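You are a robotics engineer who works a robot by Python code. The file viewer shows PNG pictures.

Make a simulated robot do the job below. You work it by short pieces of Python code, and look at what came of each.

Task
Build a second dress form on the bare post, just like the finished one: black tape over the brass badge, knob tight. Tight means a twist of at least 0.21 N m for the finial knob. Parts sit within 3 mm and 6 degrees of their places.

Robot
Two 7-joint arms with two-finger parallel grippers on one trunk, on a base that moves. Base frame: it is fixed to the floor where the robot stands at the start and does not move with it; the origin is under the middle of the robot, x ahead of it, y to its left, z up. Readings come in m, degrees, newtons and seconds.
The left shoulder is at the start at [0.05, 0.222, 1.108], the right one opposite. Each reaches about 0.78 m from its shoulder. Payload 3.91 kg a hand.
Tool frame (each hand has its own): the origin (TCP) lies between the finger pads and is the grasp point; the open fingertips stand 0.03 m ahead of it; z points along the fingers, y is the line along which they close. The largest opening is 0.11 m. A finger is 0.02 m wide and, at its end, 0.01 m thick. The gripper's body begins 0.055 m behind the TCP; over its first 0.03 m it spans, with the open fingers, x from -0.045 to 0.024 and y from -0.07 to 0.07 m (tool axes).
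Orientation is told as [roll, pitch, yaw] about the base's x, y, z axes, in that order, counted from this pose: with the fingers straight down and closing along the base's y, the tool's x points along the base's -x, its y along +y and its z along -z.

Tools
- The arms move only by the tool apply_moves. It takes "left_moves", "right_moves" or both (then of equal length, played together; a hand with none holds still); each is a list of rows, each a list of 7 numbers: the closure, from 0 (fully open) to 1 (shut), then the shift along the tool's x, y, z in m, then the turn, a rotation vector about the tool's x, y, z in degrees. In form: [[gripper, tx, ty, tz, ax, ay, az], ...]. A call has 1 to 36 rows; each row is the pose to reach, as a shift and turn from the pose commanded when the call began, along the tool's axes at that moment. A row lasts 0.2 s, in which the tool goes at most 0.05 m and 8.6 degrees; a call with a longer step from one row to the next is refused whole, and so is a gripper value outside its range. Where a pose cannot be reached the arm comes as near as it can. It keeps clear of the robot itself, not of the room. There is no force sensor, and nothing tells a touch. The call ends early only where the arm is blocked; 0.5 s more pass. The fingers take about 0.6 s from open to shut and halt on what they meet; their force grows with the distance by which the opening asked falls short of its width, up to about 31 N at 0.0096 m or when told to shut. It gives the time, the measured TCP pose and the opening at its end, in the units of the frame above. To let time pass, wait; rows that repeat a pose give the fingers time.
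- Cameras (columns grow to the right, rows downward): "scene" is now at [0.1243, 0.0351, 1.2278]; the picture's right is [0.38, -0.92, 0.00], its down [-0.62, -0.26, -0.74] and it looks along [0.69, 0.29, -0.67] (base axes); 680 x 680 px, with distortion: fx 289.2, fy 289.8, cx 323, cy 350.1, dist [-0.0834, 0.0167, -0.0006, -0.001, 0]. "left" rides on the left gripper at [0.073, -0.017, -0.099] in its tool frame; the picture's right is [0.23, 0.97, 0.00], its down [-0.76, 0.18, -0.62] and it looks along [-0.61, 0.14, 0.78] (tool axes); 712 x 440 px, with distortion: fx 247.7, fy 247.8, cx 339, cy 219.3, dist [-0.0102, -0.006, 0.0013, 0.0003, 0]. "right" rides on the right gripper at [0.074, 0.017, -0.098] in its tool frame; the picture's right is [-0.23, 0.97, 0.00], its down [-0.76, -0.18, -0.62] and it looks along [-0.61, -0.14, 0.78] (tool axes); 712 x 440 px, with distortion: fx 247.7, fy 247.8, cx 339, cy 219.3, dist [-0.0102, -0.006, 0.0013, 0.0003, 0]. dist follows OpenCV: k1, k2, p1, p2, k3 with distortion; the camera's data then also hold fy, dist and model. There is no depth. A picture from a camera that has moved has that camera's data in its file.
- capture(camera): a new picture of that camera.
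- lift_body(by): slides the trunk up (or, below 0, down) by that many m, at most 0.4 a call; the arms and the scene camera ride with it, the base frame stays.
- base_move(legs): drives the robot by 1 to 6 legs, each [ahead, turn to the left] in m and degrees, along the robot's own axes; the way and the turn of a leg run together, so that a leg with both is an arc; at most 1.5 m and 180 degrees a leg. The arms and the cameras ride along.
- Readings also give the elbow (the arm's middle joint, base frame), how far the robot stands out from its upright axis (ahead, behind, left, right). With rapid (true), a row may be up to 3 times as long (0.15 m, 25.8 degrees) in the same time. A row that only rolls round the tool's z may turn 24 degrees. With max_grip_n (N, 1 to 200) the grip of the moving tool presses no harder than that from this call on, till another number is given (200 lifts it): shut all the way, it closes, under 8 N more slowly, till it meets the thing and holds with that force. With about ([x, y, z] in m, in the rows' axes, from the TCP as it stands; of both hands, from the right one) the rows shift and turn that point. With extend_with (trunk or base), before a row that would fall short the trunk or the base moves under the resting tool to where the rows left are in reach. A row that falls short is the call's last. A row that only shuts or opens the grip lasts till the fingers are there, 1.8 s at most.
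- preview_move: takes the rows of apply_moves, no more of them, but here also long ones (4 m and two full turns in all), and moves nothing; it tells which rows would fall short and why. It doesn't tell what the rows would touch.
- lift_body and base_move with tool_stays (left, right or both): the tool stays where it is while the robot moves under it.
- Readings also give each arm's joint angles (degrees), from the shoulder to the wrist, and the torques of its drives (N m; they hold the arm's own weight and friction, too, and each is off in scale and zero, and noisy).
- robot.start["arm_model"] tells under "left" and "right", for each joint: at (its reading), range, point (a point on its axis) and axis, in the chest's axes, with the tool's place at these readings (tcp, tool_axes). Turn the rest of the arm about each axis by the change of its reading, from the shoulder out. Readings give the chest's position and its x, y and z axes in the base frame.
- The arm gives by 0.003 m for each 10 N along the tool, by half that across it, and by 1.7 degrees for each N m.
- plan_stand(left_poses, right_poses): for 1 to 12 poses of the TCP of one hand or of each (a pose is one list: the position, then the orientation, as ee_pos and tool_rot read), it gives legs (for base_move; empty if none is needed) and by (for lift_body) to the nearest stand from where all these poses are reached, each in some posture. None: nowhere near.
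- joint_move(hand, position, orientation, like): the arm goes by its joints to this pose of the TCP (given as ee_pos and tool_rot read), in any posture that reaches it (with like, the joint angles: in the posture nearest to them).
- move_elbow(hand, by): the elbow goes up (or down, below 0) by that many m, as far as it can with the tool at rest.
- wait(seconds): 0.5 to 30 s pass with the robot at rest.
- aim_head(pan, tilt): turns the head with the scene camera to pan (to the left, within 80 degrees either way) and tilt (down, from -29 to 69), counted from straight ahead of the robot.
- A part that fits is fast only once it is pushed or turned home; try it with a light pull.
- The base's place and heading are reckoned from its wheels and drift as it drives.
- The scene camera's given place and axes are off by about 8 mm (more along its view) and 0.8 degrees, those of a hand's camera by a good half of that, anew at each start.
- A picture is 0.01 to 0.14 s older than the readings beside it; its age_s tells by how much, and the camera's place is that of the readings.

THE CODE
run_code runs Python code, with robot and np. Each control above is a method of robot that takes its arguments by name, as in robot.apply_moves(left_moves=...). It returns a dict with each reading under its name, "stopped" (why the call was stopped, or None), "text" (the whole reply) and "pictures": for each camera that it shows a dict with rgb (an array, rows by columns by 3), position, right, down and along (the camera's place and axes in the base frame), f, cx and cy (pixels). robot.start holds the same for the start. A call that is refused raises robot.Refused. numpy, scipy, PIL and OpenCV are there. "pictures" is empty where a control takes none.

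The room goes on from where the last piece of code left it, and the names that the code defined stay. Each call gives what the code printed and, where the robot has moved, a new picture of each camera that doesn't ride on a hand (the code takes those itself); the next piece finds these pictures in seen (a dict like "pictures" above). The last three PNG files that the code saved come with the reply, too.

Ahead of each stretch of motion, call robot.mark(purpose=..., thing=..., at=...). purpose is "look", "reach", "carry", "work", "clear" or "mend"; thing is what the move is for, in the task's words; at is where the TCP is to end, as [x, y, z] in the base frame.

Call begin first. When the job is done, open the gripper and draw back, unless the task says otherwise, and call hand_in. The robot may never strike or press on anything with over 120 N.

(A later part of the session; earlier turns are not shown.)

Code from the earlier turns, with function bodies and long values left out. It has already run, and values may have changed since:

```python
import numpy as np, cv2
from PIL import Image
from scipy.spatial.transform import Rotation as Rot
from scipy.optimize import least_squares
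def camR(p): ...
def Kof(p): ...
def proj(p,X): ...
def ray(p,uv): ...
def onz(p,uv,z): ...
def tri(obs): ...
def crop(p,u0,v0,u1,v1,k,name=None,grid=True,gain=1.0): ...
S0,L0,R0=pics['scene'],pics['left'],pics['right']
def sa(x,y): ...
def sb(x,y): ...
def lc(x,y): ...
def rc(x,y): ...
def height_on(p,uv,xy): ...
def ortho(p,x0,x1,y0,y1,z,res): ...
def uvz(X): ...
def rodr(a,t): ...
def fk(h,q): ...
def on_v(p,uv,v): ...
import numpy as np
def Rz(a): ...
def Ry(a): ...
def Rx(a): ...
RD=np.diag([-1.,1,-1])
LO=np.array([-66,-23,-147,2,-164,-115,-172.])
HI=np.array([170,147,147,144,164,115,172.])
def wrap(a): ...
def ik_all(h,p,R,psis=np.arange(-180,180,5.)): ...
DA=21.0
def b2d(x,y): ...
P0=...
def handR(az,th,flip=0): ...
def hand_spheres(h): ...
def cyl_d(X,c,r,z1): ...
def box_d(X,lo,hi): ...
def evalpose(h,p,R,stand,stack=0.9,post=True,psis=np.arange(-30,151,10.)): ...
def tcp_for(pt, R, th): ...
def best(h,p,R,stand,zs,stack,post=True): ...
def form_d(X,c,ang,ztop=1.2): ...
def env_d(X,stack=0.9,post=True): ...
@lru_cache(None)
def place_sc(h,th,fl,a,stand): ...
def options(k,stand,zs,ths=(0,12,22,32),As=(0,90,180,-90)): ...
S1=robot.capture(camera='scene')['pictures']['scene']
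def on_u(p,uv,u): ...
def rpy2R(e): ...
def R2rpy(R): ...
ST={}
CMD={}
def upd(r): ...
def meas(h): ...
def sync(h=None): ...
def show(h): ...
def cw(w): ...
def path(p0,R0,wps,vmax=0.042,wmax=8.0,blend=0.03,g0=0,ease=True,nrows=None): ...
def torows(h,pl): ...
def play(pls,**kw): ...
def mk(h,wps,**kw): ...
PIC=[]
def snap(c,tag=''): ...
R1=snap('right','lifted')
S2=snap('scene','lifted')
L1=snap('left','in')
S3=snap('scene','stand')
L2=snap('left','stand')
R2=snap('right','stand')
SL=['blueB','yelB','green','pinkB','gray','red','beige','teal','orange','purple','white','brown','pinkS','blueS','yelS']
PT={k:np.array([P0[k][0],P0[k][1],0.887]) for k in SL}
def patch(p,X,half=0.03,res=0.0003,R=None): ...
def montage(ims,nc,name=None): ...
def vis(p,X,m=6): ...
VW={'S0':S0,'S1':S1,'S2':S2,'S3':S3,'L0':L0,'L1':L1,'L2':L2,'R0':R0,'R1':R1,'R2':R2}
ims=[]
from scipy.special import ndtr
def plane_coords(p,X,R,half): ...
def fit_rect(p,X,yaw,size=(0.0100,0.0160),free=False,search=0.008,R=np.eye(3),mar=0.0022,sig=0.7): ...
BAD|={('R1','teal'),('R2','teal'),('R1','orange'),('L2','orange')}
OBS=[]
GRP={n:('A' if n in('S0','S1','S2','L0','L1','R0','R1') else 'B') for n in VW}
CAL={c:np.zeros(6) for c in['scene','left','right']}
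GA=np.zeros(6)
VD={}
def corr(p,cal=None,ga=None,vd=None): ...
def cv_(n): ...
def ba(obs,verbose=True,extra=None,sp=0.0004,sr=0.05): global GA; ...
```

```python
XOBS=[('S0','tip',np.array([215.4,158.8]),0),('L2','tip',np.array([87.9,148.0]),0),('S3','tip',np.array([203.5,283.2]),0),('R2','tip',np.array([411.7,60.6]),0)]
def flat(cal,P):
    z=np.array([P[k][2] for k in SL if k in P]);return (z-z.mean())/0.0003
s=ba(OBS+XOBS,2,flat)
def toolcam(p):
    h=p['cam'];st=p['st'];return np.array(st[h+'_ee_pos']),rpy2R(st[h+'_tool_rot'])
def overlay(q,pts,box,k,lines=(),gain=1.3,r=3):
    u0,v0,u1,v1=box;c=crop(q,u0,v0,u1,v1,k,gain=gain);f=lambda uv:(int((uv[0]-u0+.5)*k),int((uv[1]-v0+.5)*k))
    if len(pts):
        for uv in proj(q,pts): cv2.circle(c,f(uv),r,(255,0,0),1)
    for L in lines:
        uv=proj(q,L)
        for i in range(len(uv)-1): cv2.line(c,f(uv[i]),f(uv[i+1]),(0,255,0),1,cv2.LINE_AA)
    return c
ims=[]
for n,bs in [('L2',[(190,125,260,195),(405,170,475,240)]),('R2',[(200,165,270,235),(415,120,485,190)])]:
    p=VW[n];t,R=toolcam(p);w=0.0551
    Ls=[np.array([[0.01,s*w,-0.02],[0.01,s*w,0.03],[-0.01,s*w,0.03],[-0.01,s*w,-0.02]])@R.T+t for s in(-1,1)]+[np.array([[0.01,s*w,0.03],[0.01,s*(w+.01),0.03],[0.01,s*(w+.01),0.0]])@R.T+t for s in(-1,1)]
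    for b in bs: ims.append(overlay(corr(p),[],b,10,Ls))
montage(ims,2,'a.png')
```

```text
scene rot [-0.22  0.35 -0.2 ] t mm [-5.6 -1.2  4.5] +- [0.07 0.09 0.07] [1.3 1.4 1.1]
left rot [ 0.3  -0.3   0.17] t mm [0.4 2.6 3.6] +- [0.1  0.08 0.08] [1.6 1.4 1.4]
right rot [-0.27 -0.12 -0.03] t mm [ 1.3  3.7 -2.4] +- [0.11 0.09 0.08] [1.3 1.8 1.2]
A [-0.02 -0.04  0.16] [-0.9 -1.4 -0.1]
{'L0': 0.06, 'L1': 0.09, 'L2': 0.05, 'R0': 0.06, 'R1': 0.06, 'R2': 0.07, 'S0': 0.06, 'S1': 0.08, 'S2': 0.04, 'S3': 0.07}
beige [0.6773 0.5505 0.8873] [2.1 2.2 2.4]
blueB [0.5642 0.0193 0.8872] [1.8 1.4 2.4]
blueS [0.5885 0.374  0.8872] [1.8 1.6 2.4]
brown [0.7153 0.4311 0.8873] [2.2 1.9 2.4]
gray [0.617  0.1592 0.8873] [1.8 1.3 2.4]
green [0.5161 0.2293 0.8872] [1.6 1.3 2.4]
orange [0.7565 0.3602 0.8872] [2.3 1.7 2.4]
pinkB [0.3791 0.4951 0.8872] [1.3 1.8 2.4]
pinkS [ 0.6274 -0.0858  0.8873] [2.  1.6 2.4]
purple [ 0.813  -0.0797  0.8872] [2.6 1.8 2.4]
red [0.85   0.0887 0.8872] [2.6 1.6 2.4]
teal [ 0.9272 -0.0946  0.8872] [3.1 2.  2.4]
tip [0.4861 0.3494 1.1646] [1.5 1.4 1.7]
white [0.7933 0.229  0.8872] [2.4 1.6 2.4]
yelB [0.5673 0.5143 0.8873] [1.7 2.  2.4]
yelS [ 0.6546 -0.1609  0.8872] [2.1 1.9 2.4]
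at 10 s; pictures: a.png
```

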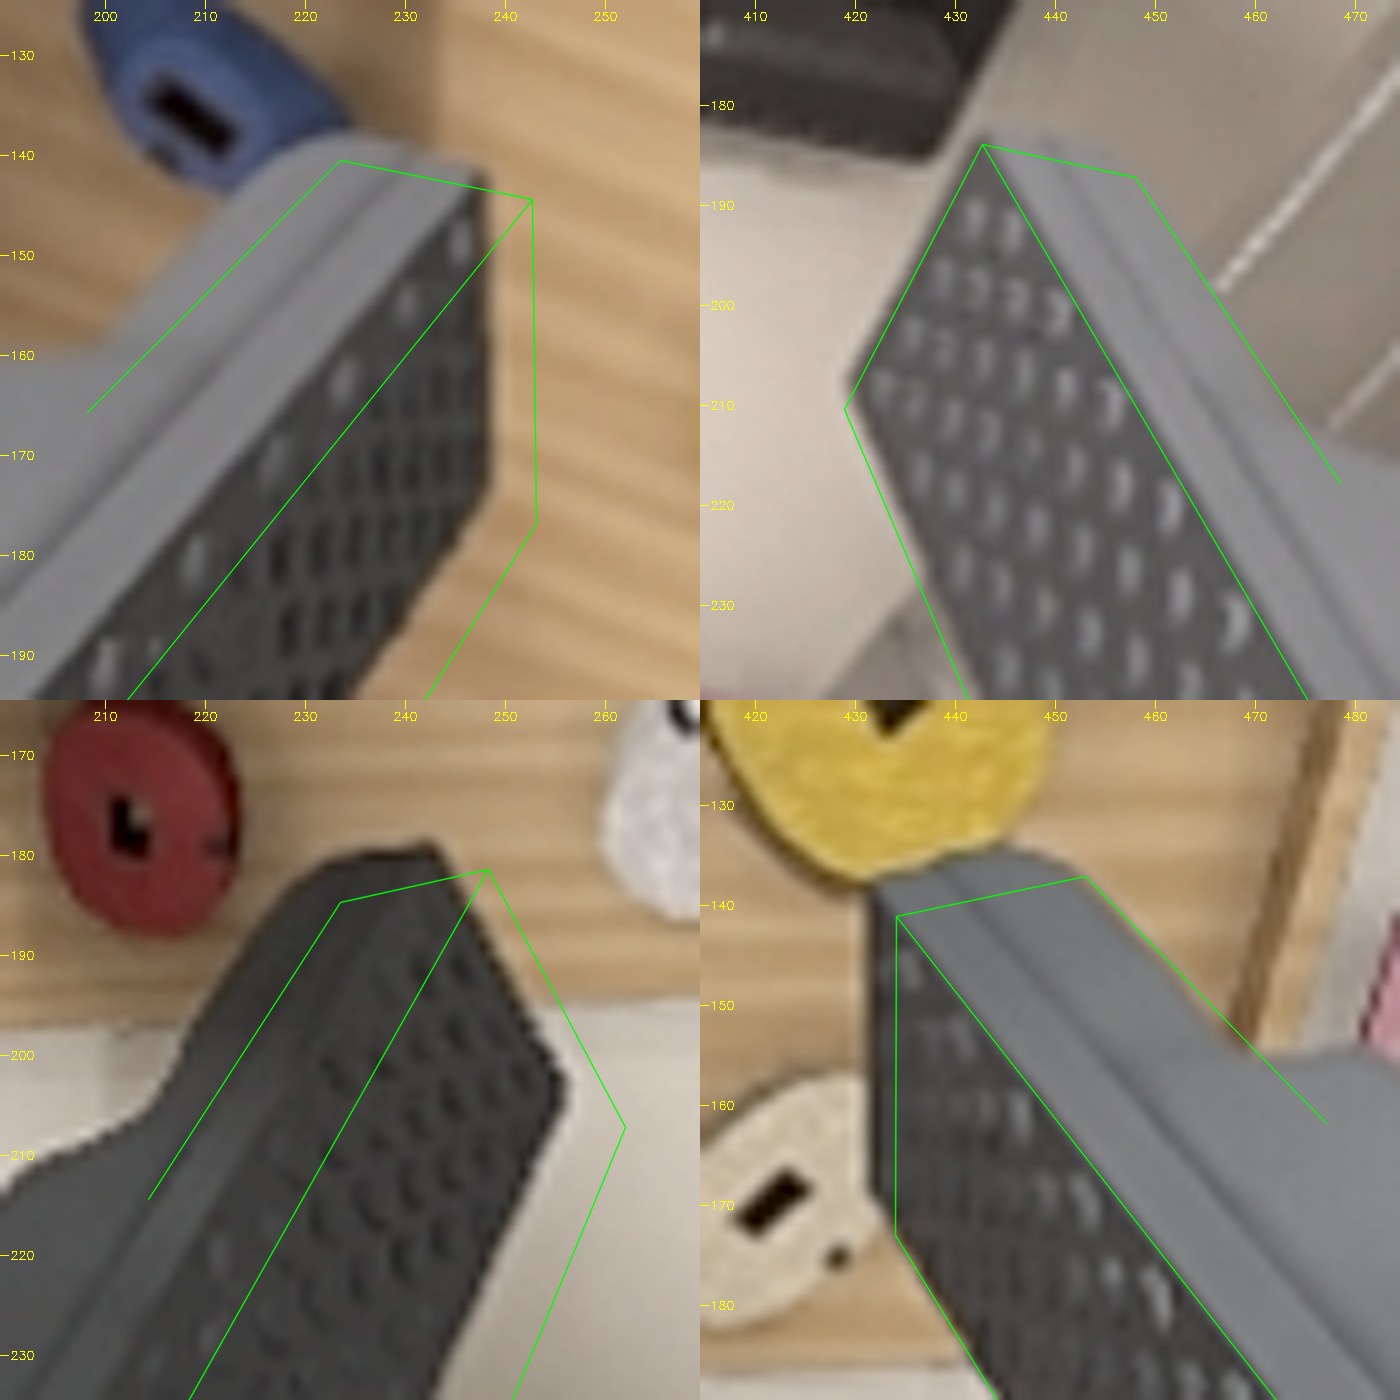

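```python
NOM={}
for h in ['left','right']:
    ts=[];Rs=[]
    for p in PIC:
        if p['cam']==h:
            t,R=toolcam(p);ts.append(R.T@(p['position']-t));Rs.append(R.T@camR(p))
    print(h,np.array(ts));NOM[h]=(np.mean(ts,0),Rot.from_matrix(Rs).mean().as_matrix())
NOM['left']=(RD.T@(L0['position']-np.array([0.3623,0.3413,1.2158])),RD.T@camR(L0)) if False else NOM['left']
def intool(h,cal=None,rgb=None):
    p=dict(L0 if h=='left' else R0);t,R=NOM[h];p['position']=t;p['right'],p['down'],p['along']=R.T
    if rgb is not None: p['rgb']=rgb
    return corr(p,cal)
FOBS={'left':np.array([(238.2,141.5),(238.7,172.8),(432.5,183.5),(419.0,207.5)]),'right':np.array([(243.0,178.7),(256.5,203.5),(431.0,137.7),(431.0,168.7)])}
def fingers(cal,xw=0.0096,zt=0.030):
    return np.concatenate([(proj(intool(h,cal[h]),[[xw,-w,zt],[-xw,-w,zt],[xw,w,zt],[-xw,w,zt]])-FOBS[h]).ravel() for h,w in (('left',0.0551),('right',0.055))])
def ex(cal,P): return np.r_[flat(cal,P),fingers(cal)/0.8]
s=ba(OBS+XOBS,2,ex);print(fingers(CAL).round(1))
ims=[]
for k,z in [('spool',0.925),('washer',0.88),('cap',0.881)]:
    for n in ['S0','S3','L0','L1','L2','R2']:
        X=PT[k].copy();X[2]=z;im=np.ascontiguousarray(patch(cv_(n),X,0.03,0.00025));cv2.drawMarker(im,(120,120),(255,0,0),0,10);ims.append(im)
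montage(ims,6,'a.png')
```

```text
left [[ 0.0745 -0.0191 -0.0984]
 [ 0.0745 -0.0169 -0.1001]]
right [[ 0.071   0.0165 -0.0981]
 [ 0.0733  0.0155 -0.0978]]
scene rot [-0.24  0.35 -0.21] t mm [-6.4 -0.9  6.3] +- [0.06 0.07 0.05] [0.5 0.6 0.5]
left rot [ 0.32 -0.29  0.16] t mm [2.5 4.  6. ] +- [0.09 0.06 0.06] [0.3 0.3 0.5]
right rot [-0.25 -0.11 -0.05] t mm [ 3.   4.7 -0.4] +- [0.1  0.07 0.06] [0.3 0.3 0.5]
A [-0.01 -0.03  0.17] [-2.6 -2.  -0.5]
{'L0': 0.06, 'L1': 0.09, 'L2': 0.06, 'R0': 0.06, 'R1': 0.05, 'R2': 0.07, 'S0': 0.06, 'S1': 0.08, 'S2': 0.04, 'S3': 0.08}
beige [0.6798 0.5543 0.8832] [1.1 0.9 1.1]
blueB [0.5661 0.0199 0.8831] [0.8 0.8 1.1]
blueS [0.5905 0.3768 0.8831] [0.8 0.6 1.1]
brown [0.718  0.4343 0.8832] [1.1 0.7 1.1]
gray [0.6192 0.1607 0.8832] [0.9 0.6 1.1]
green [0.5176 0.2312 0.8832] [0.7 0.5 1. ]
orange [0.7595 0.3629 0.8831] [1.2 0.7 1.1]
pinkB [0.3798 0.4986 0.8831] [0.6 0.6 1.1]
pinkS [ 0.6297 -0.0858  0.8832] [1.  1.  1.1]
purple [ 0.8163 -0.0795  0.8831] [1.5 1.2 1.1]
red [0.8537 0.0898 0.8831] [1.4 0.9 1.1]
teal [ 0.9313 -0.0945  0.8831] [1.9 1.3 1.1]
tip [0.4875 0.352  1.1622] [0.4 0.4 0.6]
white [0.7965 0.2309 0.8831] [1.2 0.7 1.1]
yelB [0.5691 0.518  0.8832] [0.8 0.7 1.1]
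yelS [ 0.6572 -0.1613  0.8831] [1.1 1.2 1.1]
[ 0.2  0.1  0.4  0.8 -0.3 -1.1 -0.4  0.8  0.1 -0.3  0.2  0.3 -0.1 -0.3  0.1  0.2]
at 10 s; pictures: a.png
```

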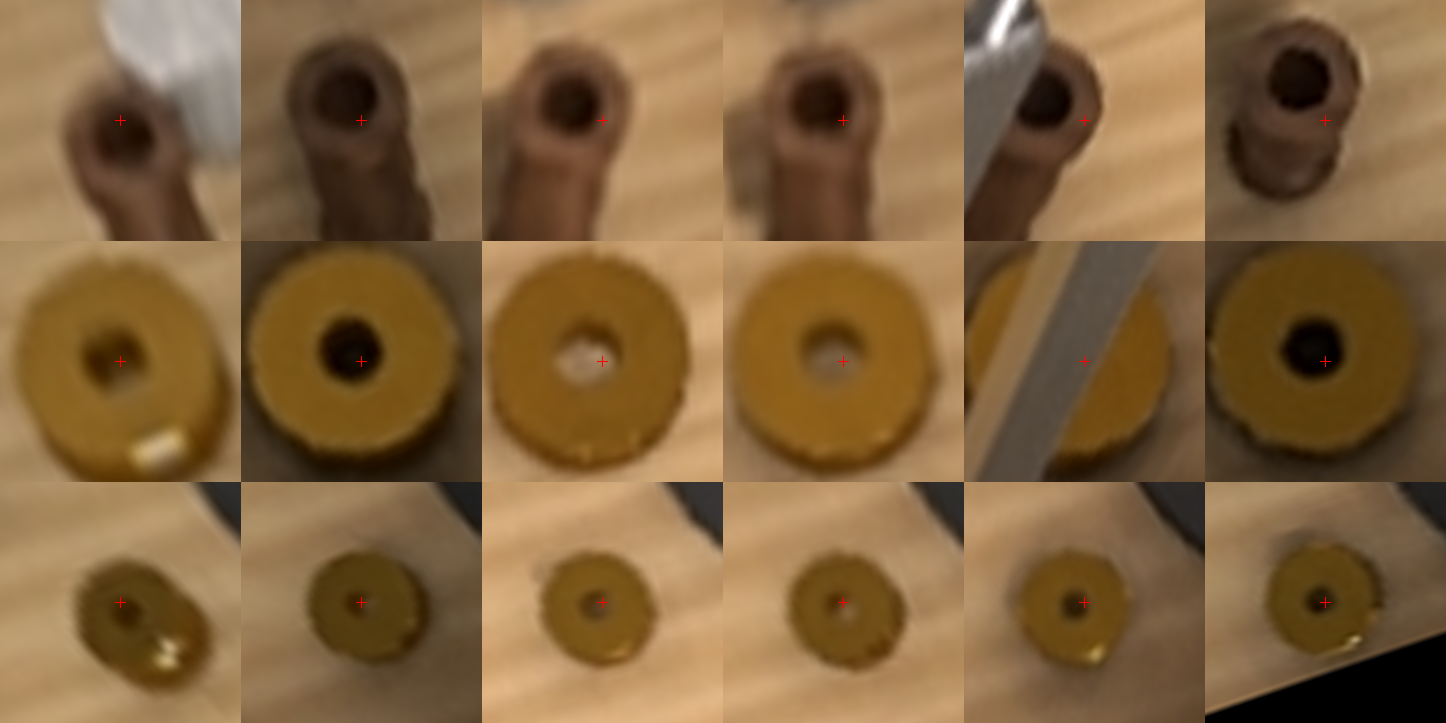

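```python
for n in VW: print(n,VW[n]['position'],np.degrees(VD[n][:3]).round(3),(VD[n][3:]*1e3).round(2))
print(S2['position']-S1['position'],R1['position']-R0['position'],L1['position']-L0['position'])
for p in [L1,R1,L2,R2]:
    h=p['cam'];st=p['st'];t,R,_,_=fk(h,np.array(st[h+'_joint angles']));C=np.array(st['chest axes']).T;tt=C@t+np.array(st['chest position'])
    print(h,'read',st[h+'_ee_pos'],'fk',tt,'cam in fk tool',(C@R).T@(p['position']-tt),'rot',Rot.from_matrix((C@R).T@camR(p)).as_rotvec(degrees=True),Rot.from_matrix(toolcam(p)[1].T@camR(p)).as_rotvec(degrees=True))
for i in range(3):
    r=robot.capture(camera='right');print(r['pictures']['right']['position'],r['pictures']['right']['along'],r['pictures']['right']['age_s'],[k for k in r])
a=r['pictures']['right']['rgb'].astype(float);b=R2['rgb'].astype(float);print(np.std(a-b))
```

```text
S0 [0.1243 0.0351 1.2278] [ 0.018 -0.053  0.012] [0.25 0.01 0.13]
S1 [0.1059 0.0782 1.2926] [-0.014  0.02  -0.002] [-0.09 -0.12 -0.14]
S2 [0.1057 0.0782 1.4178] [-0.004  0.007  0.002] [ 0.04  0.06 -0.07]
S3 [0.3211 0.1461 1.3406] [-0.018  0.016 -0.006] [-0.07  0.09 -0.01]
L0 [0.2889 0.3225 1.3148] [ 0.015 -0.004  0.004] [-0.01  0.09 -0.03]
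L1 [0.2571 0.2409 1.3405] [-0.003  0.012 -0.01 ] [-0.31  0.15  0.25]
L2 [0.3017 0.4324 1.3413] [-0.019  0.001 -0.007] [ 0.16 -0.17 -0.21]
R0 [0.3313 0.0224 1.278 ] [ 0.001  0.023 -0.008] [-0.05 -0.06 -0.17]
R1 [0.3317 0.0225 1.4026] [-0.029 -0.017 -0.014] [ 0.16 -0.14 -0.05]
R2 [0.4807 0.2829 1.4024] [ 0.022 -0.001  0.017] [-0.08  0.08  0.32]
[-0.0002  0.      0.1252] [0.0004 0.0001 0.1246] [-0.0318 -0.0816  0.0257]
left read [0.3316, 0.2602, 1.2421] fk [0.3312 0.2591 1.2419] cam in fk tool [ 0.0742 -0.018  -0.0986] rot [-32.6801 -25.8611  73.7617] [-32.6438 -25.8365  73.7172]
right read [0.4029, 0.006, 1.3046] fk [0.4037 0.0054 1.3044] cam in fk tool [ 0.0719  0.0171 -0.0983] rot [-27.3981 -34.4132  98.7138] [-27.3549 -34.3965  98.7365]
left read [0.3564, 0.4857, 1.2412] fk [0.3561 0.4854 1.2411] cam in fk tool [ 0.0741 -0.0167 -0.1002] rot [-32.4238 -25.7784  73.8988] [-32.4363 -25.7465  73.91  ]
right read [0.5512, 0.3079, 1.3045] fk [0.551  0.3063 1.3041] cam in fk tool [ 0.0722  0.0167 -0.0983] rot [-27.3294 -34.4642  98.7354] [-27.4028 -34.5271  98.8278]
[0.4807 0.2829 1.4024] [ 0.5902  0.1952 -0.7832] 0.1 ['stopped', 'text', 'taken', 'pictures']
[0.4807 0.2829 1.4024] [ 0.5902  0.1952 -0.7832] 0.1 ['stopped', 'text', 'taken', 'pictures']
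[0.4807 0.2829 1.4024] [ 0.5902  0.1952 -0.7832] 0.1 ['stopped', 'text', 'taken', 'pictures']
4.833016512702925
at 10 s; pictures: none, as the robot has not moved
```

```python
def unwrap_post(q,c,z0,z1,half=0.016,res=0.0001,dz=0.0005):
    d=np.array([c[0],c[1],0])-q['position']*[1,1,0];d/=np.linalg.norm(d);l=np.array([-d[1],d[0],0])
    s=np.arange(-half,half+1e-9,res);zs=np.arange(z1,z0,-dz);Sg,Z=np.meshgrid(s,zs)
    X=np.array([c[0],c[1],0])-Sg.ravel()[:,None]*l+Z.ravel()[:,None]*[0,0,1];uv=proj(q,X).astype(np.float32)
    return cv2.remap(q['rgb'],uv[:,0].reshape(Z.shape),uv[:,1].reshape(Z.shape),cv2.INTER_CUBIC),np.degrees(np.arctan2(d[1],d[0]))
ims=[]
for n in ['S0','S2','S3','L0','L2','R1','R2']:
    im,az=unwrap_post(cv_(n),PT['tip'],0.87,1.18,0.014,0.000125,0.0003);im=np.ascontiguousarray(im)
    cv2.putText(im,f'{n} {az:.0f}',(2,14),0,.5,(255,0,0),1)
    for x in range(-12,13,2): cv2.line(im,(112+x*8,1000),(112+x*8,1033 if x%10==0 else 1015),(255,0,0),1)
    ims.append(im)
montage(ims,7,'a.png')
```

```text
at 10 s; pictures: a.png
```

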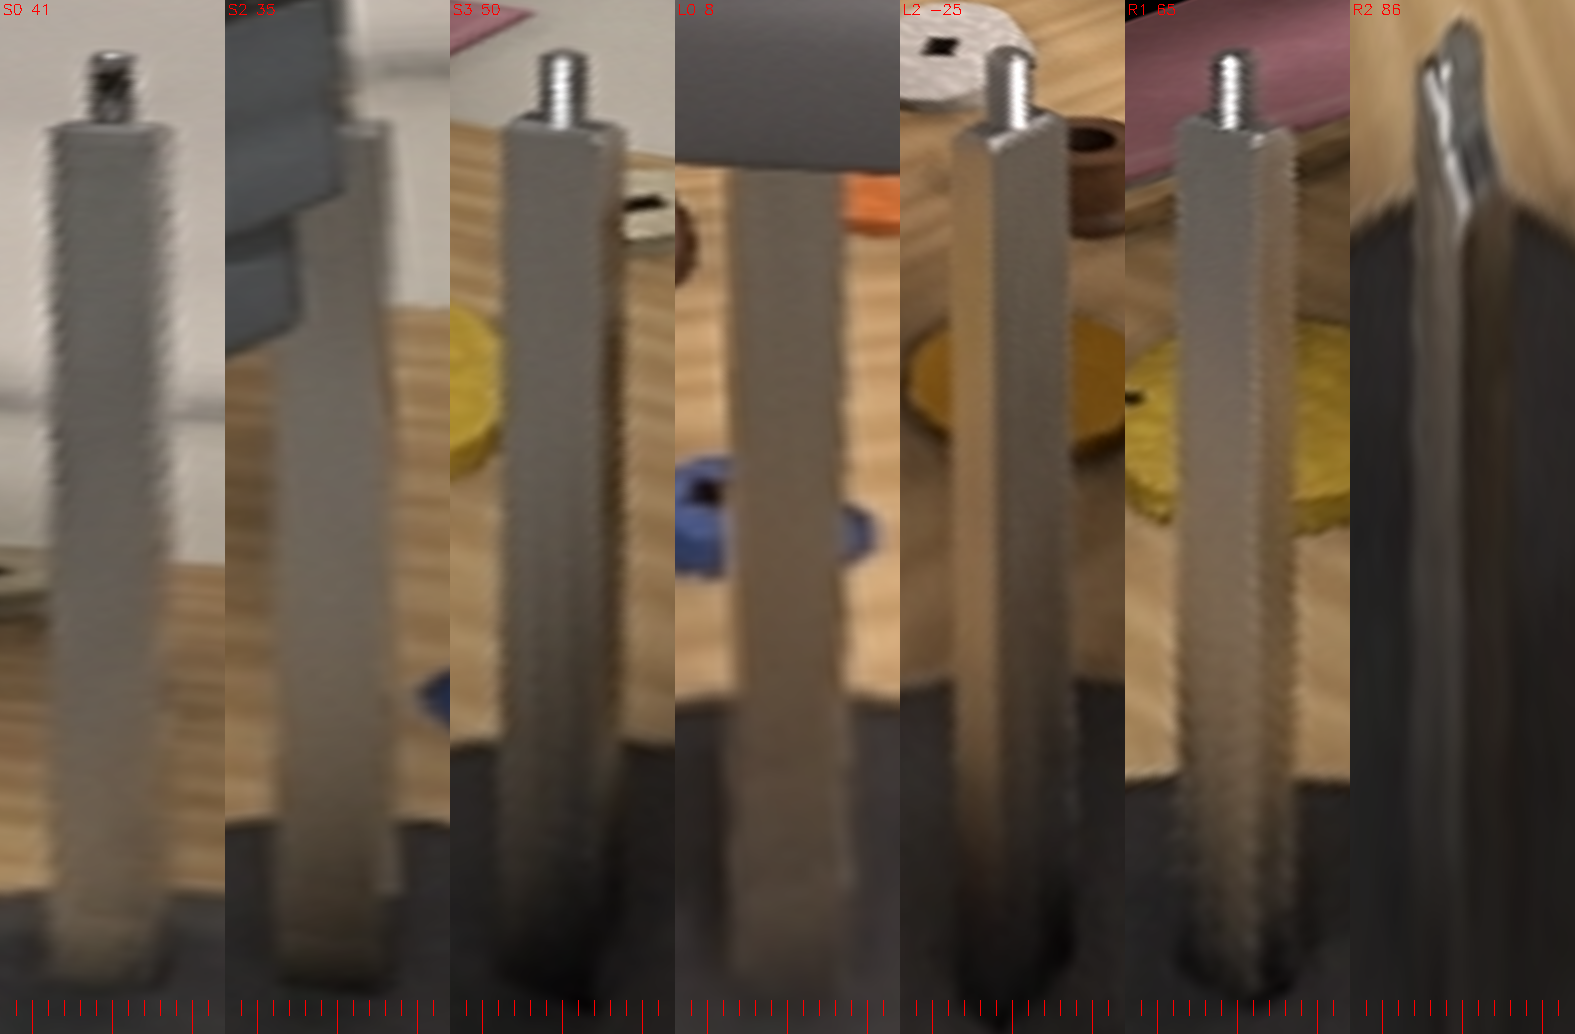

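```python
def snapn(c,name,n=4):
    p=snap(c,name);acc=p['rgb'].astype(float)
    for i in range(n-1): acc+=robot.capture(camera=c)['pictures'][c]['rgb']
    p['rgb']=np.clip(acc/n+.5,0,255).astype(np.uint8);VW[name]=p;GRP[name]='B';return p
def fit_disc(p,X,d=0.0155,search=0.008,R=np.eye(3),mar=0.003,sig=0.7,free=True):
    a,b,I=plane_coords(p,X,R,d/2+mar+search);G=I.max(2)
    ga=np.gradient(a);gb=np.gradient(b);J=np.array([[ga[0].mean(),ga[1].mean()],[gb[0].mean(),gb[1].mean()]])
    def cov(x,a,b):
        e,f=a-x[0],b-x[1];r=np.hypot(e,f)+1e-9;g=np.linalg.norm(np.c_[e/r,f/r]@J,axis=1)+1e-9;return ndtr((x[2]/2-r)/(sig*g))
    bb=(-9,None)
    for da in np.arange(-search,search+1e-6,0.001):
        for db in np.arange(-search,search+1e-6,0.001):
            m=np.hypot(a-da,b-db)<d/2+mar;s=-np.corrcoef(cov([da,db,d],a[m],b[m]),G[m])[0,1]
            if s>bb[0]: bb=(s,[da,db,d])
    x=np.array(bb[1])
    for it in range(3):
        m=np.hypot(a-x[0],b-x[1])<x[2]/2+mar;am,bm,g=a[m],b[m],G[m];C=cov(x,am,bm);bg=np.median(g[C<0.2]);fg=np.percentile(g[C>0.6],30)
        def f(z):
            C=cov(np.r_[z[:2],z[2] if free else d*1e3]*1e-3,am,bm);return np.r_[(z[3]+z[5]*(am-x[0])*100+z[6]*(bm-x[1])*100)*(1-C)+z[4]*C-g,1e-3*(z[2]-d*1e3)]
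        s=least_squares(f,np.r_[x*1e3,bg,fg,0,0],loss='soft_l1',f_scale=max(3,0.08*(bg-fg)));z=s.x;x=z[:3]*1e-3
    return X+R@np.array([x[0],x[1],0]),x[2],z[3]-z[4],np.sqrt(np.mean(s.fun**2))/max(z[3]-z[4],1)
PT['spool']=np.array([0.673,0.238,0.919]);PT['washer']=np.array([0.613,0.287,0.877])
for k,ns in [('spool',['S0','S1','S2','S3','L0','L1','R2']),('washer',['S3','R2'])]:
    o=[]
    for n in ns:
        X,d,con,rms=fit_disc(cv_(n),PT[k]);print(k,n,X,round(d*1e3,1),round(con),round(rms,2));o.append((cv_(n),proj(cv_(n),X)[0]));XOBS.append((n,k,o[-1][1],0))
    PT[k],e=tri(o);print(PT[k],e)
ims=[]
for n in ['S3','L0','L2','R0','R1','L1']:
    im=np.ascontiguousarray(patch(cv_(n),np.r_[PT['tip'][:2],0.877],0.07,0.0003,Rz(22)));cv2.line(im,(233,0),(233,466),(255,0,0),1);ims.append(im)
montage(ims,3,'a.png')
```

```text
spool S0 [0.6742 0.2346 0.919 ] 15.4 66 0.06
spool S1 [0.6756 0.2357 0.919 ] 16.1 62 0.08
spool S2 [0.6775 0.2363 0.919 ] 16.2 64 0.08
spool S3 [0.6787 0.2366 0.919 ] 16.0 44 0.1
spool L0 [0.6776 0.2381 0.919 ] 15.1 78 0.06
spool L1 [0.6779 0.2372 0.919 ] 15.8 78 0.06
spool R2 [0.6805 0.2378 0.919 ] 16.0 68 0.11
[0.6821 0.2373 0.9148] [array([ 0. , -0.1]), array([0.1, 0. ]), array([0.1, 0.1]), array([0. , 0.1]), array([0.1, 0.1]), array([0.1, 0. ]), array([-0. , -0.1])]
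washer S3 [0.6144 0.2874 0.877 ] 15.7 107 0.04
washer R2 [0.6138 0.2869 0.877 ] 15.3 89 0.04
[0.6134 0.2869 0.8786] [array([ 0., -0.]), array([ 0., -0.])]
at 10 s; pictures: a.png
```

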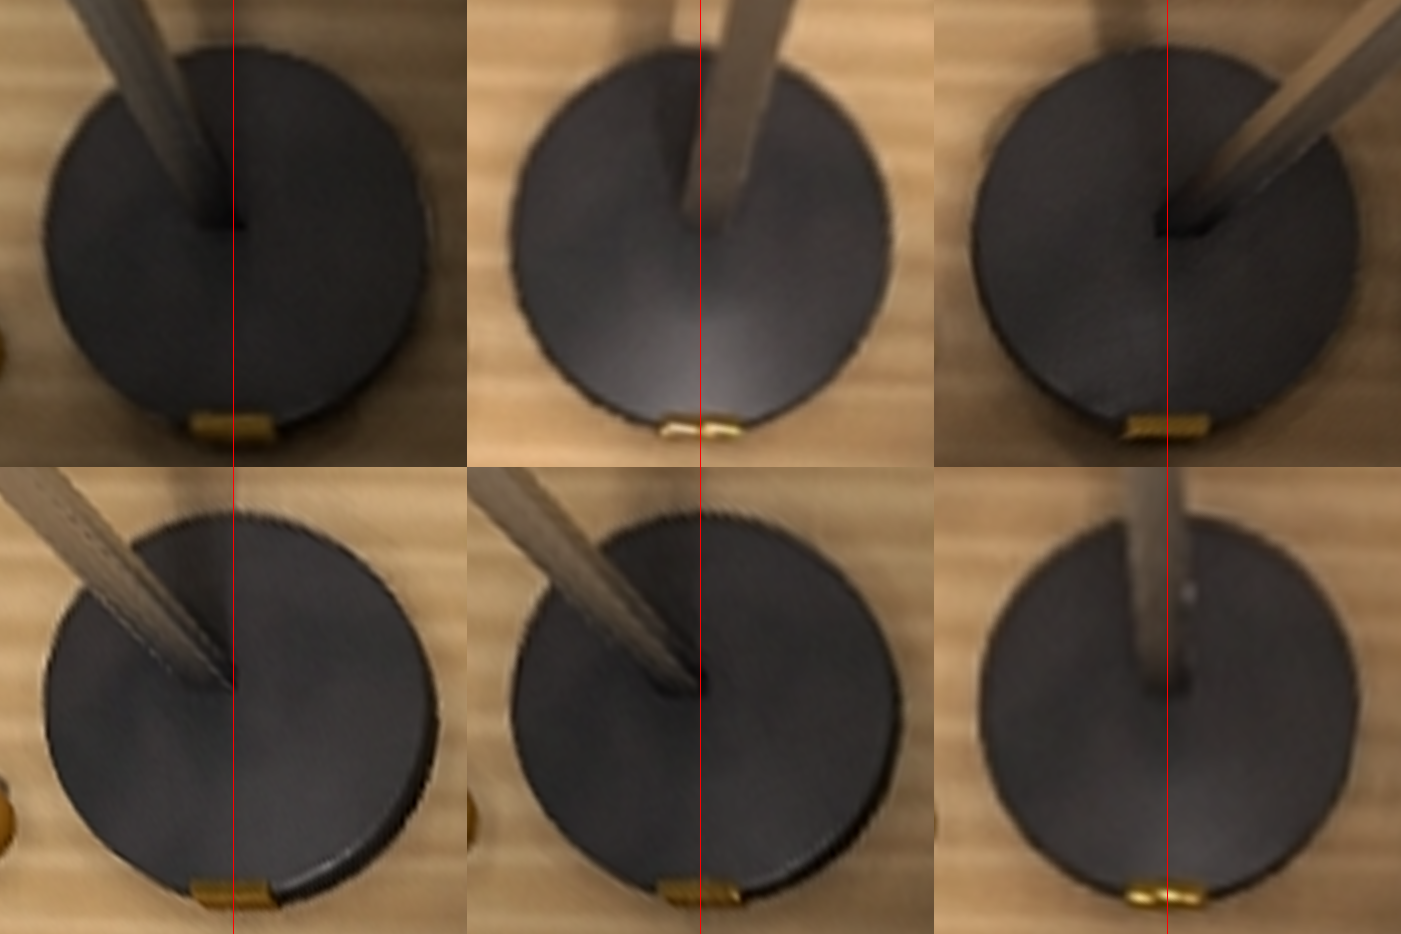

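```python
POSTYAW=22.0
B,e=tri([(cv_('S0'),(469.2,139.8)),(cv_('S3'),(543.8,224.3)),(cv_('R2'),(61.5,205.5))]);print(B,e)
ims=[]
for n in ['S0','S3','R2']:
    im,az=unwrap_post(cv_(n),B,0.85,1.21,0.06,0.00025,0.00025);im=np.ascontiguousarray((255*(im/255.)**0.75).astype(np.uint8))
    for z in np.arange(0.86,1.21,0.01): y=int((1.21-z)/0.00025);cv2.line(im,(0,y),(15,y),(255,0,0),1);cv2.putText(im,f'{z:.2f}',(16,y+4),0,.4,(255,0,0),1)
    cv2.putText(im,f'{n} {az:.0f}',(100,14),0,.5,(255,0,0),1);ims.append(im)
montage(ims,3,'a.png')
```

```text
[0.7339 0.0357 1.1812] [array([-0.1,  0.2]), array([-0. , -0.3]), array([-0.2, -0.1])]
at 10 s; pictures: a.png
```

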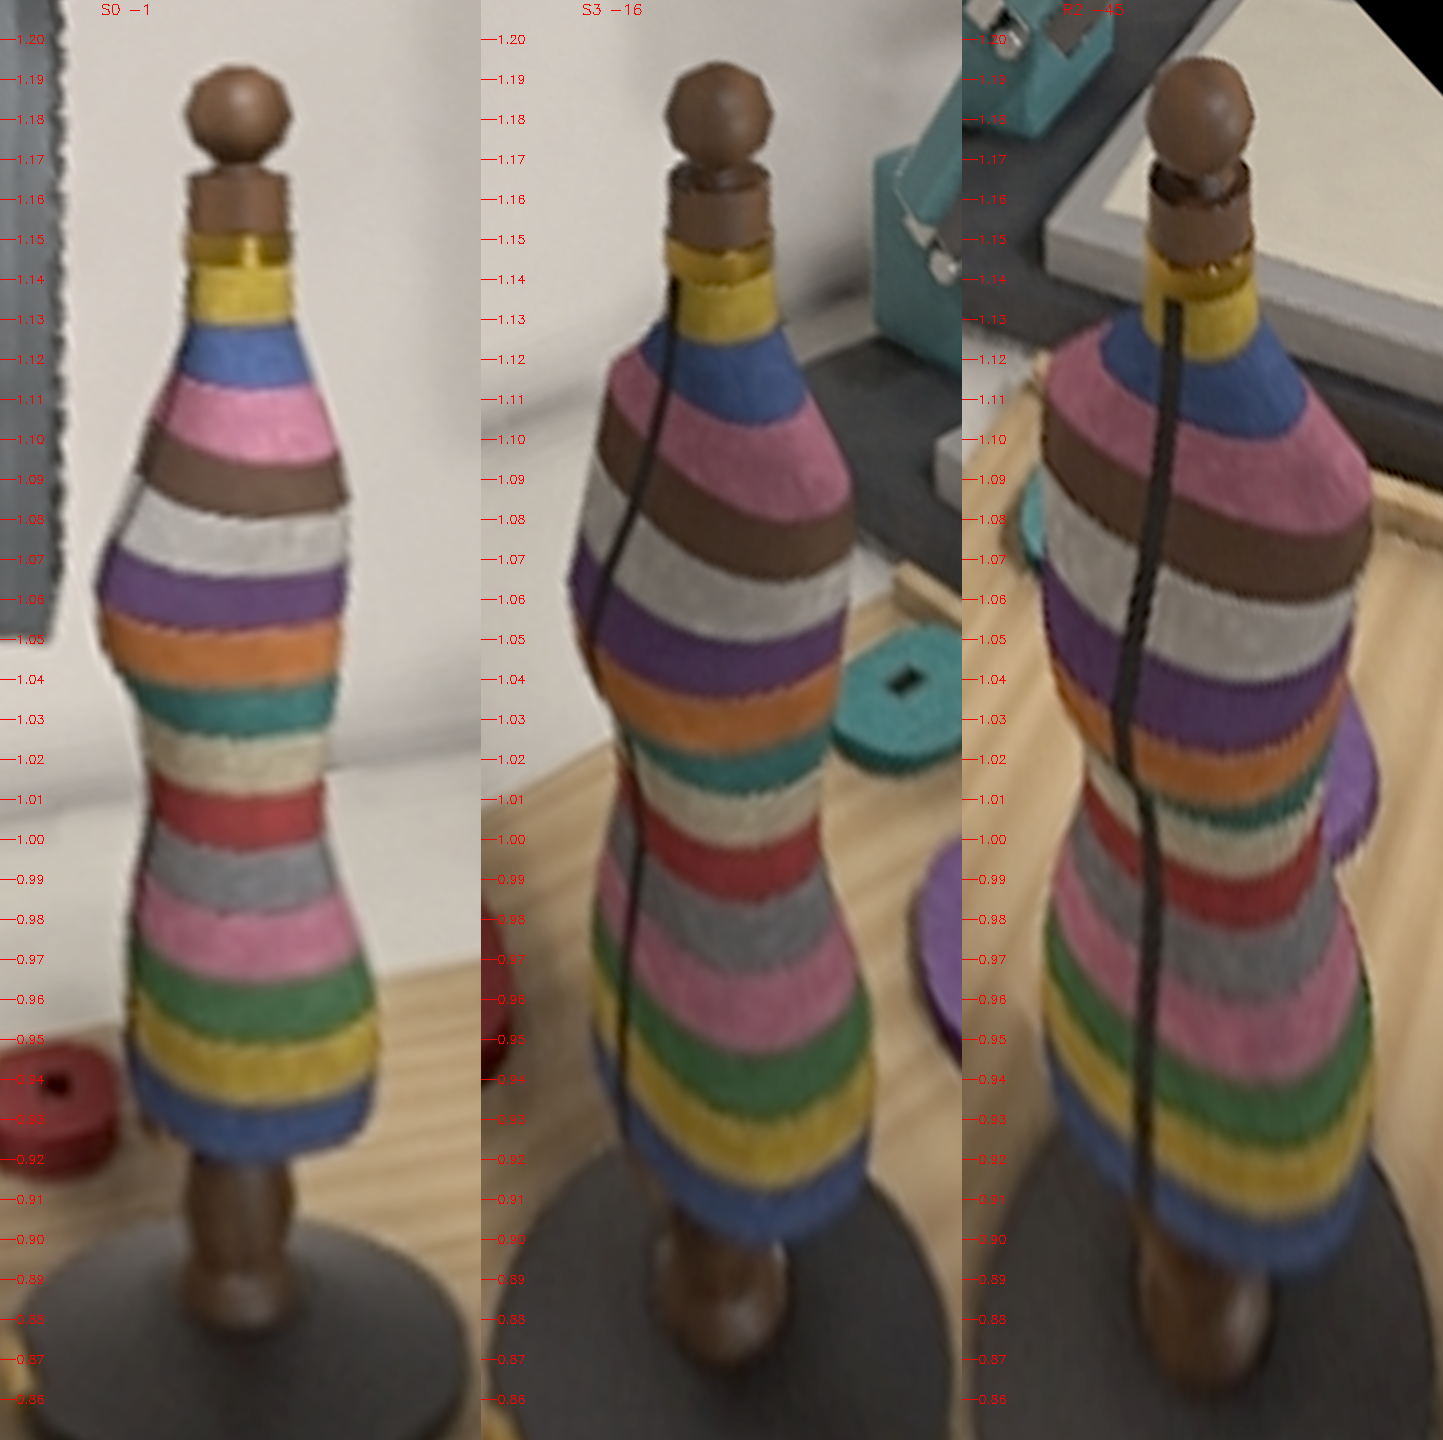

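```python
def chest(): return np.array(ST['chest position']),np.array(ST['chest axes']).T
def psi_of(h,q):
    p,R,pp,_=fk(h,q);S=pp[1];n=pp[5]-S;n/=np.linalg.norm(n);up=np.array([0,0,1.])-n*n[2];up/=np.linalg.norm(up);out=np.cross(up,n)*(1 if h=='left' else -1);e=pp[3]-S
    return np.degrees(np.arctan2(e@out,e@up))
def track(h,q,pl,ch=None,w=np.ones(7),sub=3):
    c,C=chest() if ch is None else ch;q=np.array(q,float);out=[];pprev,Rprev,_,_=fk(h,q)
    for p,R,*_ in pl:
        pt=C.T@(p-c);Rt=C.T@R;rv=Rot.from_matrix(Rt@Rprev.T).as_rotvec()
        for s in range(1,sub+1):
            pp=pprev+(pt-pprev)*s/sub;RR=Rot.from_rotvec(rv*s/sub).as_matrix()@Rprev
            Q,E,W,PS=ik_all(h,pp,RR,psi_of(h,q)+np.arange(-25,25.1,0.5))
            if len(Q)==0: out.append(None);return out
            i=np.argmin((((Q-q)*w)**2).sum(1))
            if np.abs(Q[i]-q).max()>40: out.append(None);return out
            q=Q[i]
        pprev,Rprev=pt,Rt;out.append((q.copy(),PS[i],C@E[i]+c,C@W+c))
    return out
ch0=(np.array([0,0,1.2332]),np.eye(3))
pl=path(np.array([0.3623,0.3413,1.2158]),RD,[([0.3312,0.2595,1.2415],RD,0)])
o=track('left',[-11.7,123.4,25.2,108.4,124.3,-89.2,29.1],pl,ch0);print(o[-1][:2],psi_of('left',[-11.7,123.4,25.2,108.4,124.3,-89.2,29.1]),psi_of('left',[-10.0,132.1,32.9,115.6,134.8,-86.7,40.6]))
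pl=path(np.array([0.3623,0.3413,1.2158+0.125]),RD,[([0.3623,0.3413,1.2158],RD,0)])
o=track('left',[-9.5,134.0,32.6,88.6,134.7,-105.1,21.7],pl,ch0);print(o[-1][:2])
```

```text
(array([-10.3516, 131.7317,  33.3257, 115.5738, 134.506 , -86.8883,  40.7669]), np.float64(60.32877380005974)) 68.14749459656608 59.8446146405097
(array([-10.8556, 124.2895,  23.9063, 108.1206, 125.0804, -88.6701,  28.2989]), np.float64(67.03880675092546))
at 10 s; pictures: none, as the robot has not moved
```

```python
D_=Rz(-DA)
POST=PT['tip'][:2].copy();FORM=B[:2].copy();POSTD=(D_@np.r_[POST,0])[:2];FORMD=(D_@np.r_[FORM,0])[:2];TRAY=0.8695;print(POSTD,FORMD)
STACK=[0.885]
def hand_pts(h,w=0.11):
    L=[[x,y,z,0.0] for x in(-0.045,-0.01,0.024) for y in np.linspace(-0.07,0.07,7) for z in(-0.055,-0.08,-0.103)]
    L+=[[0.078,-0.017 if h=='left' else 0.017,-0.108,0.024],[0.045,0,-0.125,0.015],[0,0,-0.125,0.036],[0,0,-0.155,0.034],[0,0,-0.19,0.038]]
    L+=[[0,s*(w/2+0.007),z,0.011] for s in(-1,1) for z in(-0.04,-0.02,0,0.019)]
    return np.array(L)
def env_all(Xb,post=True):
    X=Xb@D_.T
    d={'form':form_d(X,FORMD,164),'shirt':box_d(X,[0.6,0.385,1.04],[1.0,0.8,2]),'press':np.minimum(box_d(X,[0.62,-0.9,0.8],[1.06,-0.505,0.93]),box_d(X,[0.72,-0.9,0.98],[1.06,-0.525,1.3]))}
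    if post: d['post']=np.minimum(cyl_d(X,POSTD,0.008,1.166),cyl_d(X,POSTD,0.057,0.885))
    if STACK[0]>0.93: d['stack']=form_d(X,POSTD,91,STACK[0])
    return d
def arm_spheres(h,q,w=0.11,ch=None):
    c,C=chest() if ch is None else ch;p,R,pp,_=fk(h,q);S,E,W=[C@x+c for x in(pp[1],pp[3],pp[5])];p=C@p+c;R=C@R
    hp=hand_pts(h,w);t=np.linspace(0,1,10)[:,None]
    return np.vstack([np.c_[hp[:,:3]@R.T+p,hp[:,3]],np.c_[E*(1-t)+W*t,np.interp(t[:,0],[0,.3,.4,1],[.06,.045,.036,.036])],np.c_[S*(1-t)+E*t,np.full(10,.055)]]),len(hp)
def check(h,pl,q=None,post_hand=True,other=None,verbose=True,held=0):
    q=ST[h+'_joint angles'] if q is None else q
    o=track(h,q,pl)
    if o[-1] is None:
        if verbose: print(h,'IK lost at row',len(o),'of',len(pl),np.round(o[-2][0]) if len(o)>1 else '')
        return None
    oh='left' if h=='right' else 'right';OS,_=arm_spheres(oh,ST[oh+'_joint angles'] if other is None else other)
    mn={};jm=np.full(7,999.)
    for i,(x,row) in enumerate(zip(o,pl)):
        A,nh=arm_spheres(h,x[0],0.11*(1-row[2]));jm=np.minimum(jm,np.minimum(x[0]-LO,HI-x[0]))
        for k,d in env_all(A[:,:3]).items():
            d=d-A[:,3]
            for part,dd in(('hand',d[:nh]),('arm',d[nh:])):
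                if k=='post' and part=='hand' and np.hypot(*(row[0][:2]-POST))<0.03: continue
                v=dd.min();key=k+'/'+part
                if v<mn.get(key,(9,))[0]: mn[key]=(v,i)
        if held and np.hypot(*(row[0][:2]-POST))>0.012:
            for k,d in env_all((row[0]+row[1][:,2]*0.024)[None]).items():
                if d[0]-held<mn.get(k+'/held',(9,))[0] and row[0][2]<1.197: mn[k+'/held']=(d[0]-held,i)
        v=(np.linalg.norm(A[:,None,:3]-OS[None,:,:3],axis=2)-A[:,3:4]-OS[:,3]).min()
        if v<mn.get('other',(9,))[0]: mn['other']=(v,i)
    if verbose: print(h,len(pl),'rows; end q',np.round(o[-1][0]),'psi',round(o[-1][1]),'jm',np.round(jm),{k:(round(v*1e3),i) for k,(v,i) in mn.items() if v<0.07})
    return o[-1][0],mn,jm
def HR(yaw,th=0): return handR(yaw,th)
def tcp(pt,R,ztip,fwd=0.0):
    """TCP such that the lowest fingertip edge is at height ztip and the pad's low end is centred on pt (xy)"""
    z=R[:,2];x=R[:,0];low=min((0.03*z+0.0096*s*x)[2] for s in(-1,1))
    c=0.024*z;p=np.array([pt[0]-c[0],pt[1]-c[1],ztip-low]);return p
for yaw in (31.5,60,90):
    R=HR(yaw);pk=tcp(PT['spool'],R,TRAY+0.002)
    pl=mk('right',[(pk+[0,0,0.2],R,cw(0.06)),(pk,R,cw(0.06))]);r1=check('right',pl)
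    if r1:
        pl2=path(pk,R,[(pk+[0,0,0.08],R,.7),(np.r_[(POST+pk[:2])/2,1.2],R,.7),(np.r_[POST,1.21],R,.7),(np.r_[POST,1.12],R,.7)],g0=.7);check('right',pl2,r1[0],held=0.016)
```

```text
[0.5813 0.1539] [ 0.6979 -0.2297]
right 13 rows; end q [ 72.  28. -90.  84.  75. -80.  57.] psi 94 jm [56. 31. 57. 54. 54.  1. 98.] {'form/arm': (0, 12)}
right 15 rows; end q [ 98.   1. -84.  88.  97. -97.  88.] psi 90 jm [65. 23. 57. 51. 60.  9. 84.] {'form/arm': (4, 0), 'post/hand': (13, 10), 'other': (43, 12)}
right 13 rows; end q [ 71.  28. -89.  84.  74. -81.  28.] psi 95 jm [56. 31. 58. 54. 54.  1. 99.] {'form/arm': (-1, 12)}
right 15 rows; end q [ 97.   1. -82.  88.  96. -98.  60.] psi 91 jm [ 66.  23.  59.  51.  61.   8. 112.] {'form/arm': (2, 0), 'post/hand': (11, 10), 'other': (37, 11)}
right 14 rows; end q [ 70.  28. -88.  84.  73. -81.  -2.] psi 96 jm [ 56.  31.  59.  54.  54.   1. 101.] {'form/arm': (-1, 13)}
right 15 rows; end q [ 96.   1. -82.  88.  96. -98.  30.] psi 92 jm [ 66.  23.  60.  51.  62.   7. 142.] {'form/arm': (1, 0), 'post/hand': (14, 10), 'other': (35, 12)}
at 10 s; pictures: none, as the robot has not moved
```

```python
def q_at(h,p,R,psi,qnear):
    c,C=chest();Q,E,W,PS=ik_all(h,C.T@(p-c),C.T@R,np.array([float(psi)]))
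    if len(Q)==0: return None,None
    i=np.argmin(np.abs(Q-qnear).sum(1));return Q[i],C@E[i]+c
for psi in (70,60,50,40):
    q0,E=q_at('right',*CMD['right'],psi,ST['right_joint angles']);print(psi,np.round(q0),E)
    R=HR(45);pk=tcp(PT['spool'],R,TRAY+0.002)
    pl=mk('right',[(pk+[0,0,0.2],R,cw(0.06)),(pk,R,cw(0.06))]);r1=check('right',pl,q0)
    if r1:
        pl2=path(pk,R,[(pk+[0,0,0.15],R,.7),(np.r_[(POST+pk[:2])/2,1.21],R,.7),(np.r_[POST,1.215],R,.7),(np.r_[POST,1.12],R,.7)],g0=.7);check('right',pl2,r1[0],held=0.016)
```

```text
70 [ 127.    8.  -91.   72.  125. -104.   68.] [0.582  0.0332 1.4118]
right 13 rows; end q [  85.   27. -109.   84.   87.  -68.   45.] psi 76 jm [ 44.  32.  38.  54.  40.  12. 105.] {'form/arm': (4, 10)}
right 15 rows; end q [110.   1. -98.  88. 111. -84.  72.] psi 71 jm [ 52.  24.  38.  52.  46.  20. 100.] {'form/arm': (4, 0), 'post/hand': (18, 10), 'other': (47, 14)}
60 [ 133.    7. -100.   72.  132. -100.   65.] [0.566  0.0264 1.4327]
right 13 rows; end q [  94.   22. -124.   84.   98.  -58.   44.] psi 62 jm [ 38.  32.  23.  54.  33.  17. 108.] {'form/arm': (8, 12)}
right 15 rows; end q [ 118.   -1. -106.   88.  119.  -76.   68.] psi 59 jm [ 45.  22.  23.  52.  38.  27. 104.] {'form/arm': (9, 0), 'post/hand': (18, 10), 'other': (47, 14)}
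50 [ 139.    6. -109.   72.  139.  -96.   60.] [0.5469 0.0226 1.4516]
right 13 rows; end q [  99.   18. -134.   84.  107.  -52.   43.] psi 52 jm [ 32.  30.  13.  54.  25.  21. 113.] {'form/arm': (21, 12)}
right 15 rows; end q [ 124.   -3. -112.   88.  127.  -71.   64.] psi 50 jm [ 39.  20.  14.  52.  31.  31. 108.] {'form/arm': (25, 0), 'post/hand': (18, 10), 'other': (47, 14)}
40 [ 144.    4. -117.   72.  147.  -92.   55.] [0.5252 0.0218 1.468 ]
right 13 rows; end q [ 104.   13. -142.   84.  116.  -45.   39.] psi 42 jm [ 26.  28.   5.  54.  17.  25. 118.] {'form/arm': (40, 12)}
right 15 rows; end q [ 131.   -6. -120.   88.  137.  -65.   59.] psi 39 jm [ 32.  17.   5.  52.  22.  36. 113.] {'form/arm': (45, 0), 'post/hand': (18, 10), 'other': (47, 14)}
at 10 s; pictures: none, as the robot has not moved
```

```python
def armpts(h,st):
    c,C=np.array(st['chest position']),np.array(st['chest axes']).T;p,R,pp,ax=fk(h,np.array(st[h+'_joint angles']));return pp@C.T+c,ax@C.T
pp,ax=armpts('left',S2['st']);q=cv_('S2')
def dline(q,uv,A,Bp):
    d=ray(q,uv);u=(Bp-A)/np.linalg.norm(Bp-A);n=np.cross(d,u);n/=np.linalg.norm(n,axis=1)[:,None];return n@(A-q['position'])
def dpt(q,uv,A): d=ray(q,uv);return np.linalg.norm(np.cross(d,A-q['position']),axis=1)
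st1=dict(robot.start);pp,ax=armpts('left',st1);q=cv_('S1')
print('forearm',dline(q,[(230,225),(235,285),(300,213),(305,264),(150,240),(160,300)],pp[3]+0*pp[4],pp[5]))
print('wrist',dpt(q,[(358,201),(381,228)],pp[5]))
print('elbow',dpt(q,[(12,290),(60,243),(110,350),(143,325),(35,255)],pp[3]))
pp3,ax3=armpts('right',S3['st']);print('r elbow',dpt(cv_('S3'),[(605,30),(625,75),(660,100),(678,105)],pp3[3]))
c=overlay(q,pp,(0,150,440,500),3,[pp[[1,3,5]],np.array([pp[3]-0.05*ax[3],pp[3]+0.05*ax[3]])]);Image.fromarray(c).save('a.png')
```

```text
forearm [ 0.0332 -0.0268  0.0311 -0.0245  0.0356 -0.021 ]
wrist [0.035 0.037]
elbow [0.0529 0.0499 0.0534 0.0529 0.0497]
r elbow [0.0506 0.0473 0.0513 0.0539]
at 10 s; pictures: a.png
```

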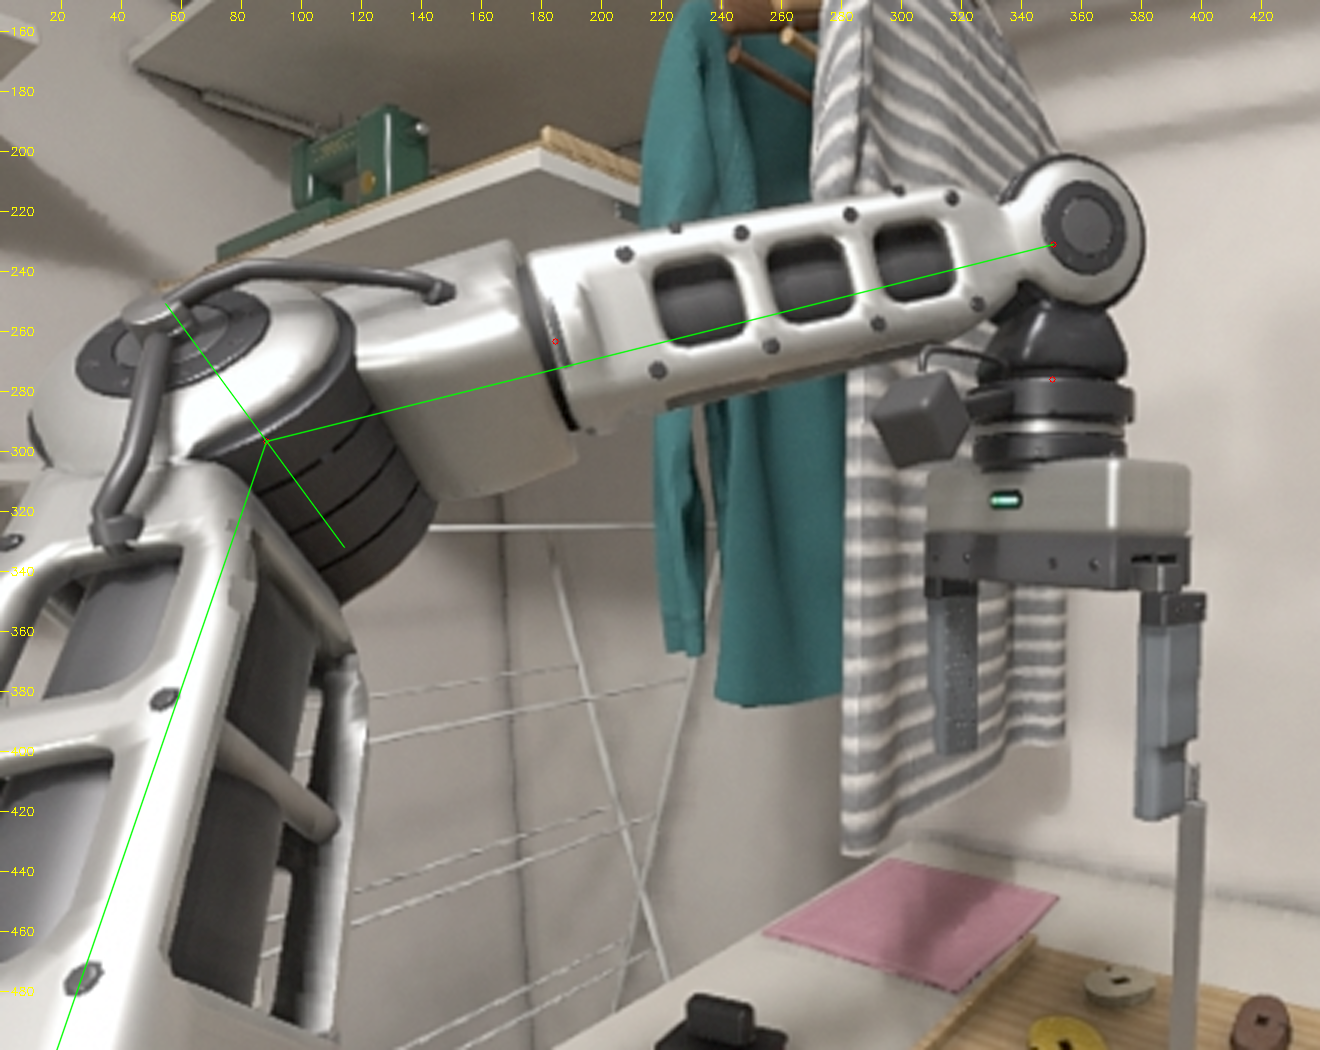

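```python
R=HR(55);pk=tcp(PT['spool'],R,TRAY+0.002)
robot.mark(purpose="reach",thing="wooden spool",at=pk.tolist())
r=upd(robot.move_elbow(hand='right',by=0.10));show('right');print(psi_of('right',ST['right_joint angles']))
pl=mk('right',[(pk+[0,0,0.24],R,cw(0.07)),(pk+[0,0,0.13],R,cw(0.06))]);res=check('right',pl)
if res and min(v[0] for v in res[1].values())>0.025:
    play({'right':pl});print(psi_of('right',ST['right_joint angles']))
    p=snapn('right','R3');Image.fromarray(p['rgb']).resize((1424,880),Image.LANCZOS).save('a.png')
```

```text
right t 11.2 p [0.5509 0.3081 1.3047] rpy [0.0, 0.0, 31.5] w 0.11 err mm [-0.3  0.2  0.2] deg [ 0.05 -0.09 -0.  ] 
   q [142.3, 4.9, -114.4, 72.6, 144.1, -93.0, 57.4] tq [10.43, 3.67, 3.09, -5.08, 0.03, -0.03, -0.23] elb [0.5348, 0.022, 1.4647] chest [0.2095, 0.0907, 1.232] stop None
43.588095300519306
right 10 rows; end q [ 116.   22. -130.   90.  117.  -63.   30.] psi 53 jm [ 29.  29.  17.  54.  21.  23. 116.] {}
right t 13.9 p [0.6849 0.237  1.0321] rpy [0.2, -0.2, 55.0] w 0.0599 err mm [ 2.8 -0.3  0.6] deg [0.28 0.05 0.  ] 
   q [113.6, 24.3, -126.0, 90.4, 113.5, -65.7, 30.4] tq [13.13, 0.83, 4.78, -2.64, -0.04, 0.0, -0.17] elb [0.646, -0.0304, 1.3346] chest [0.2099, 0.0907, 1.2318] stop None
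56.98024180630881
at 14 s; pictures: scene, a.png
```

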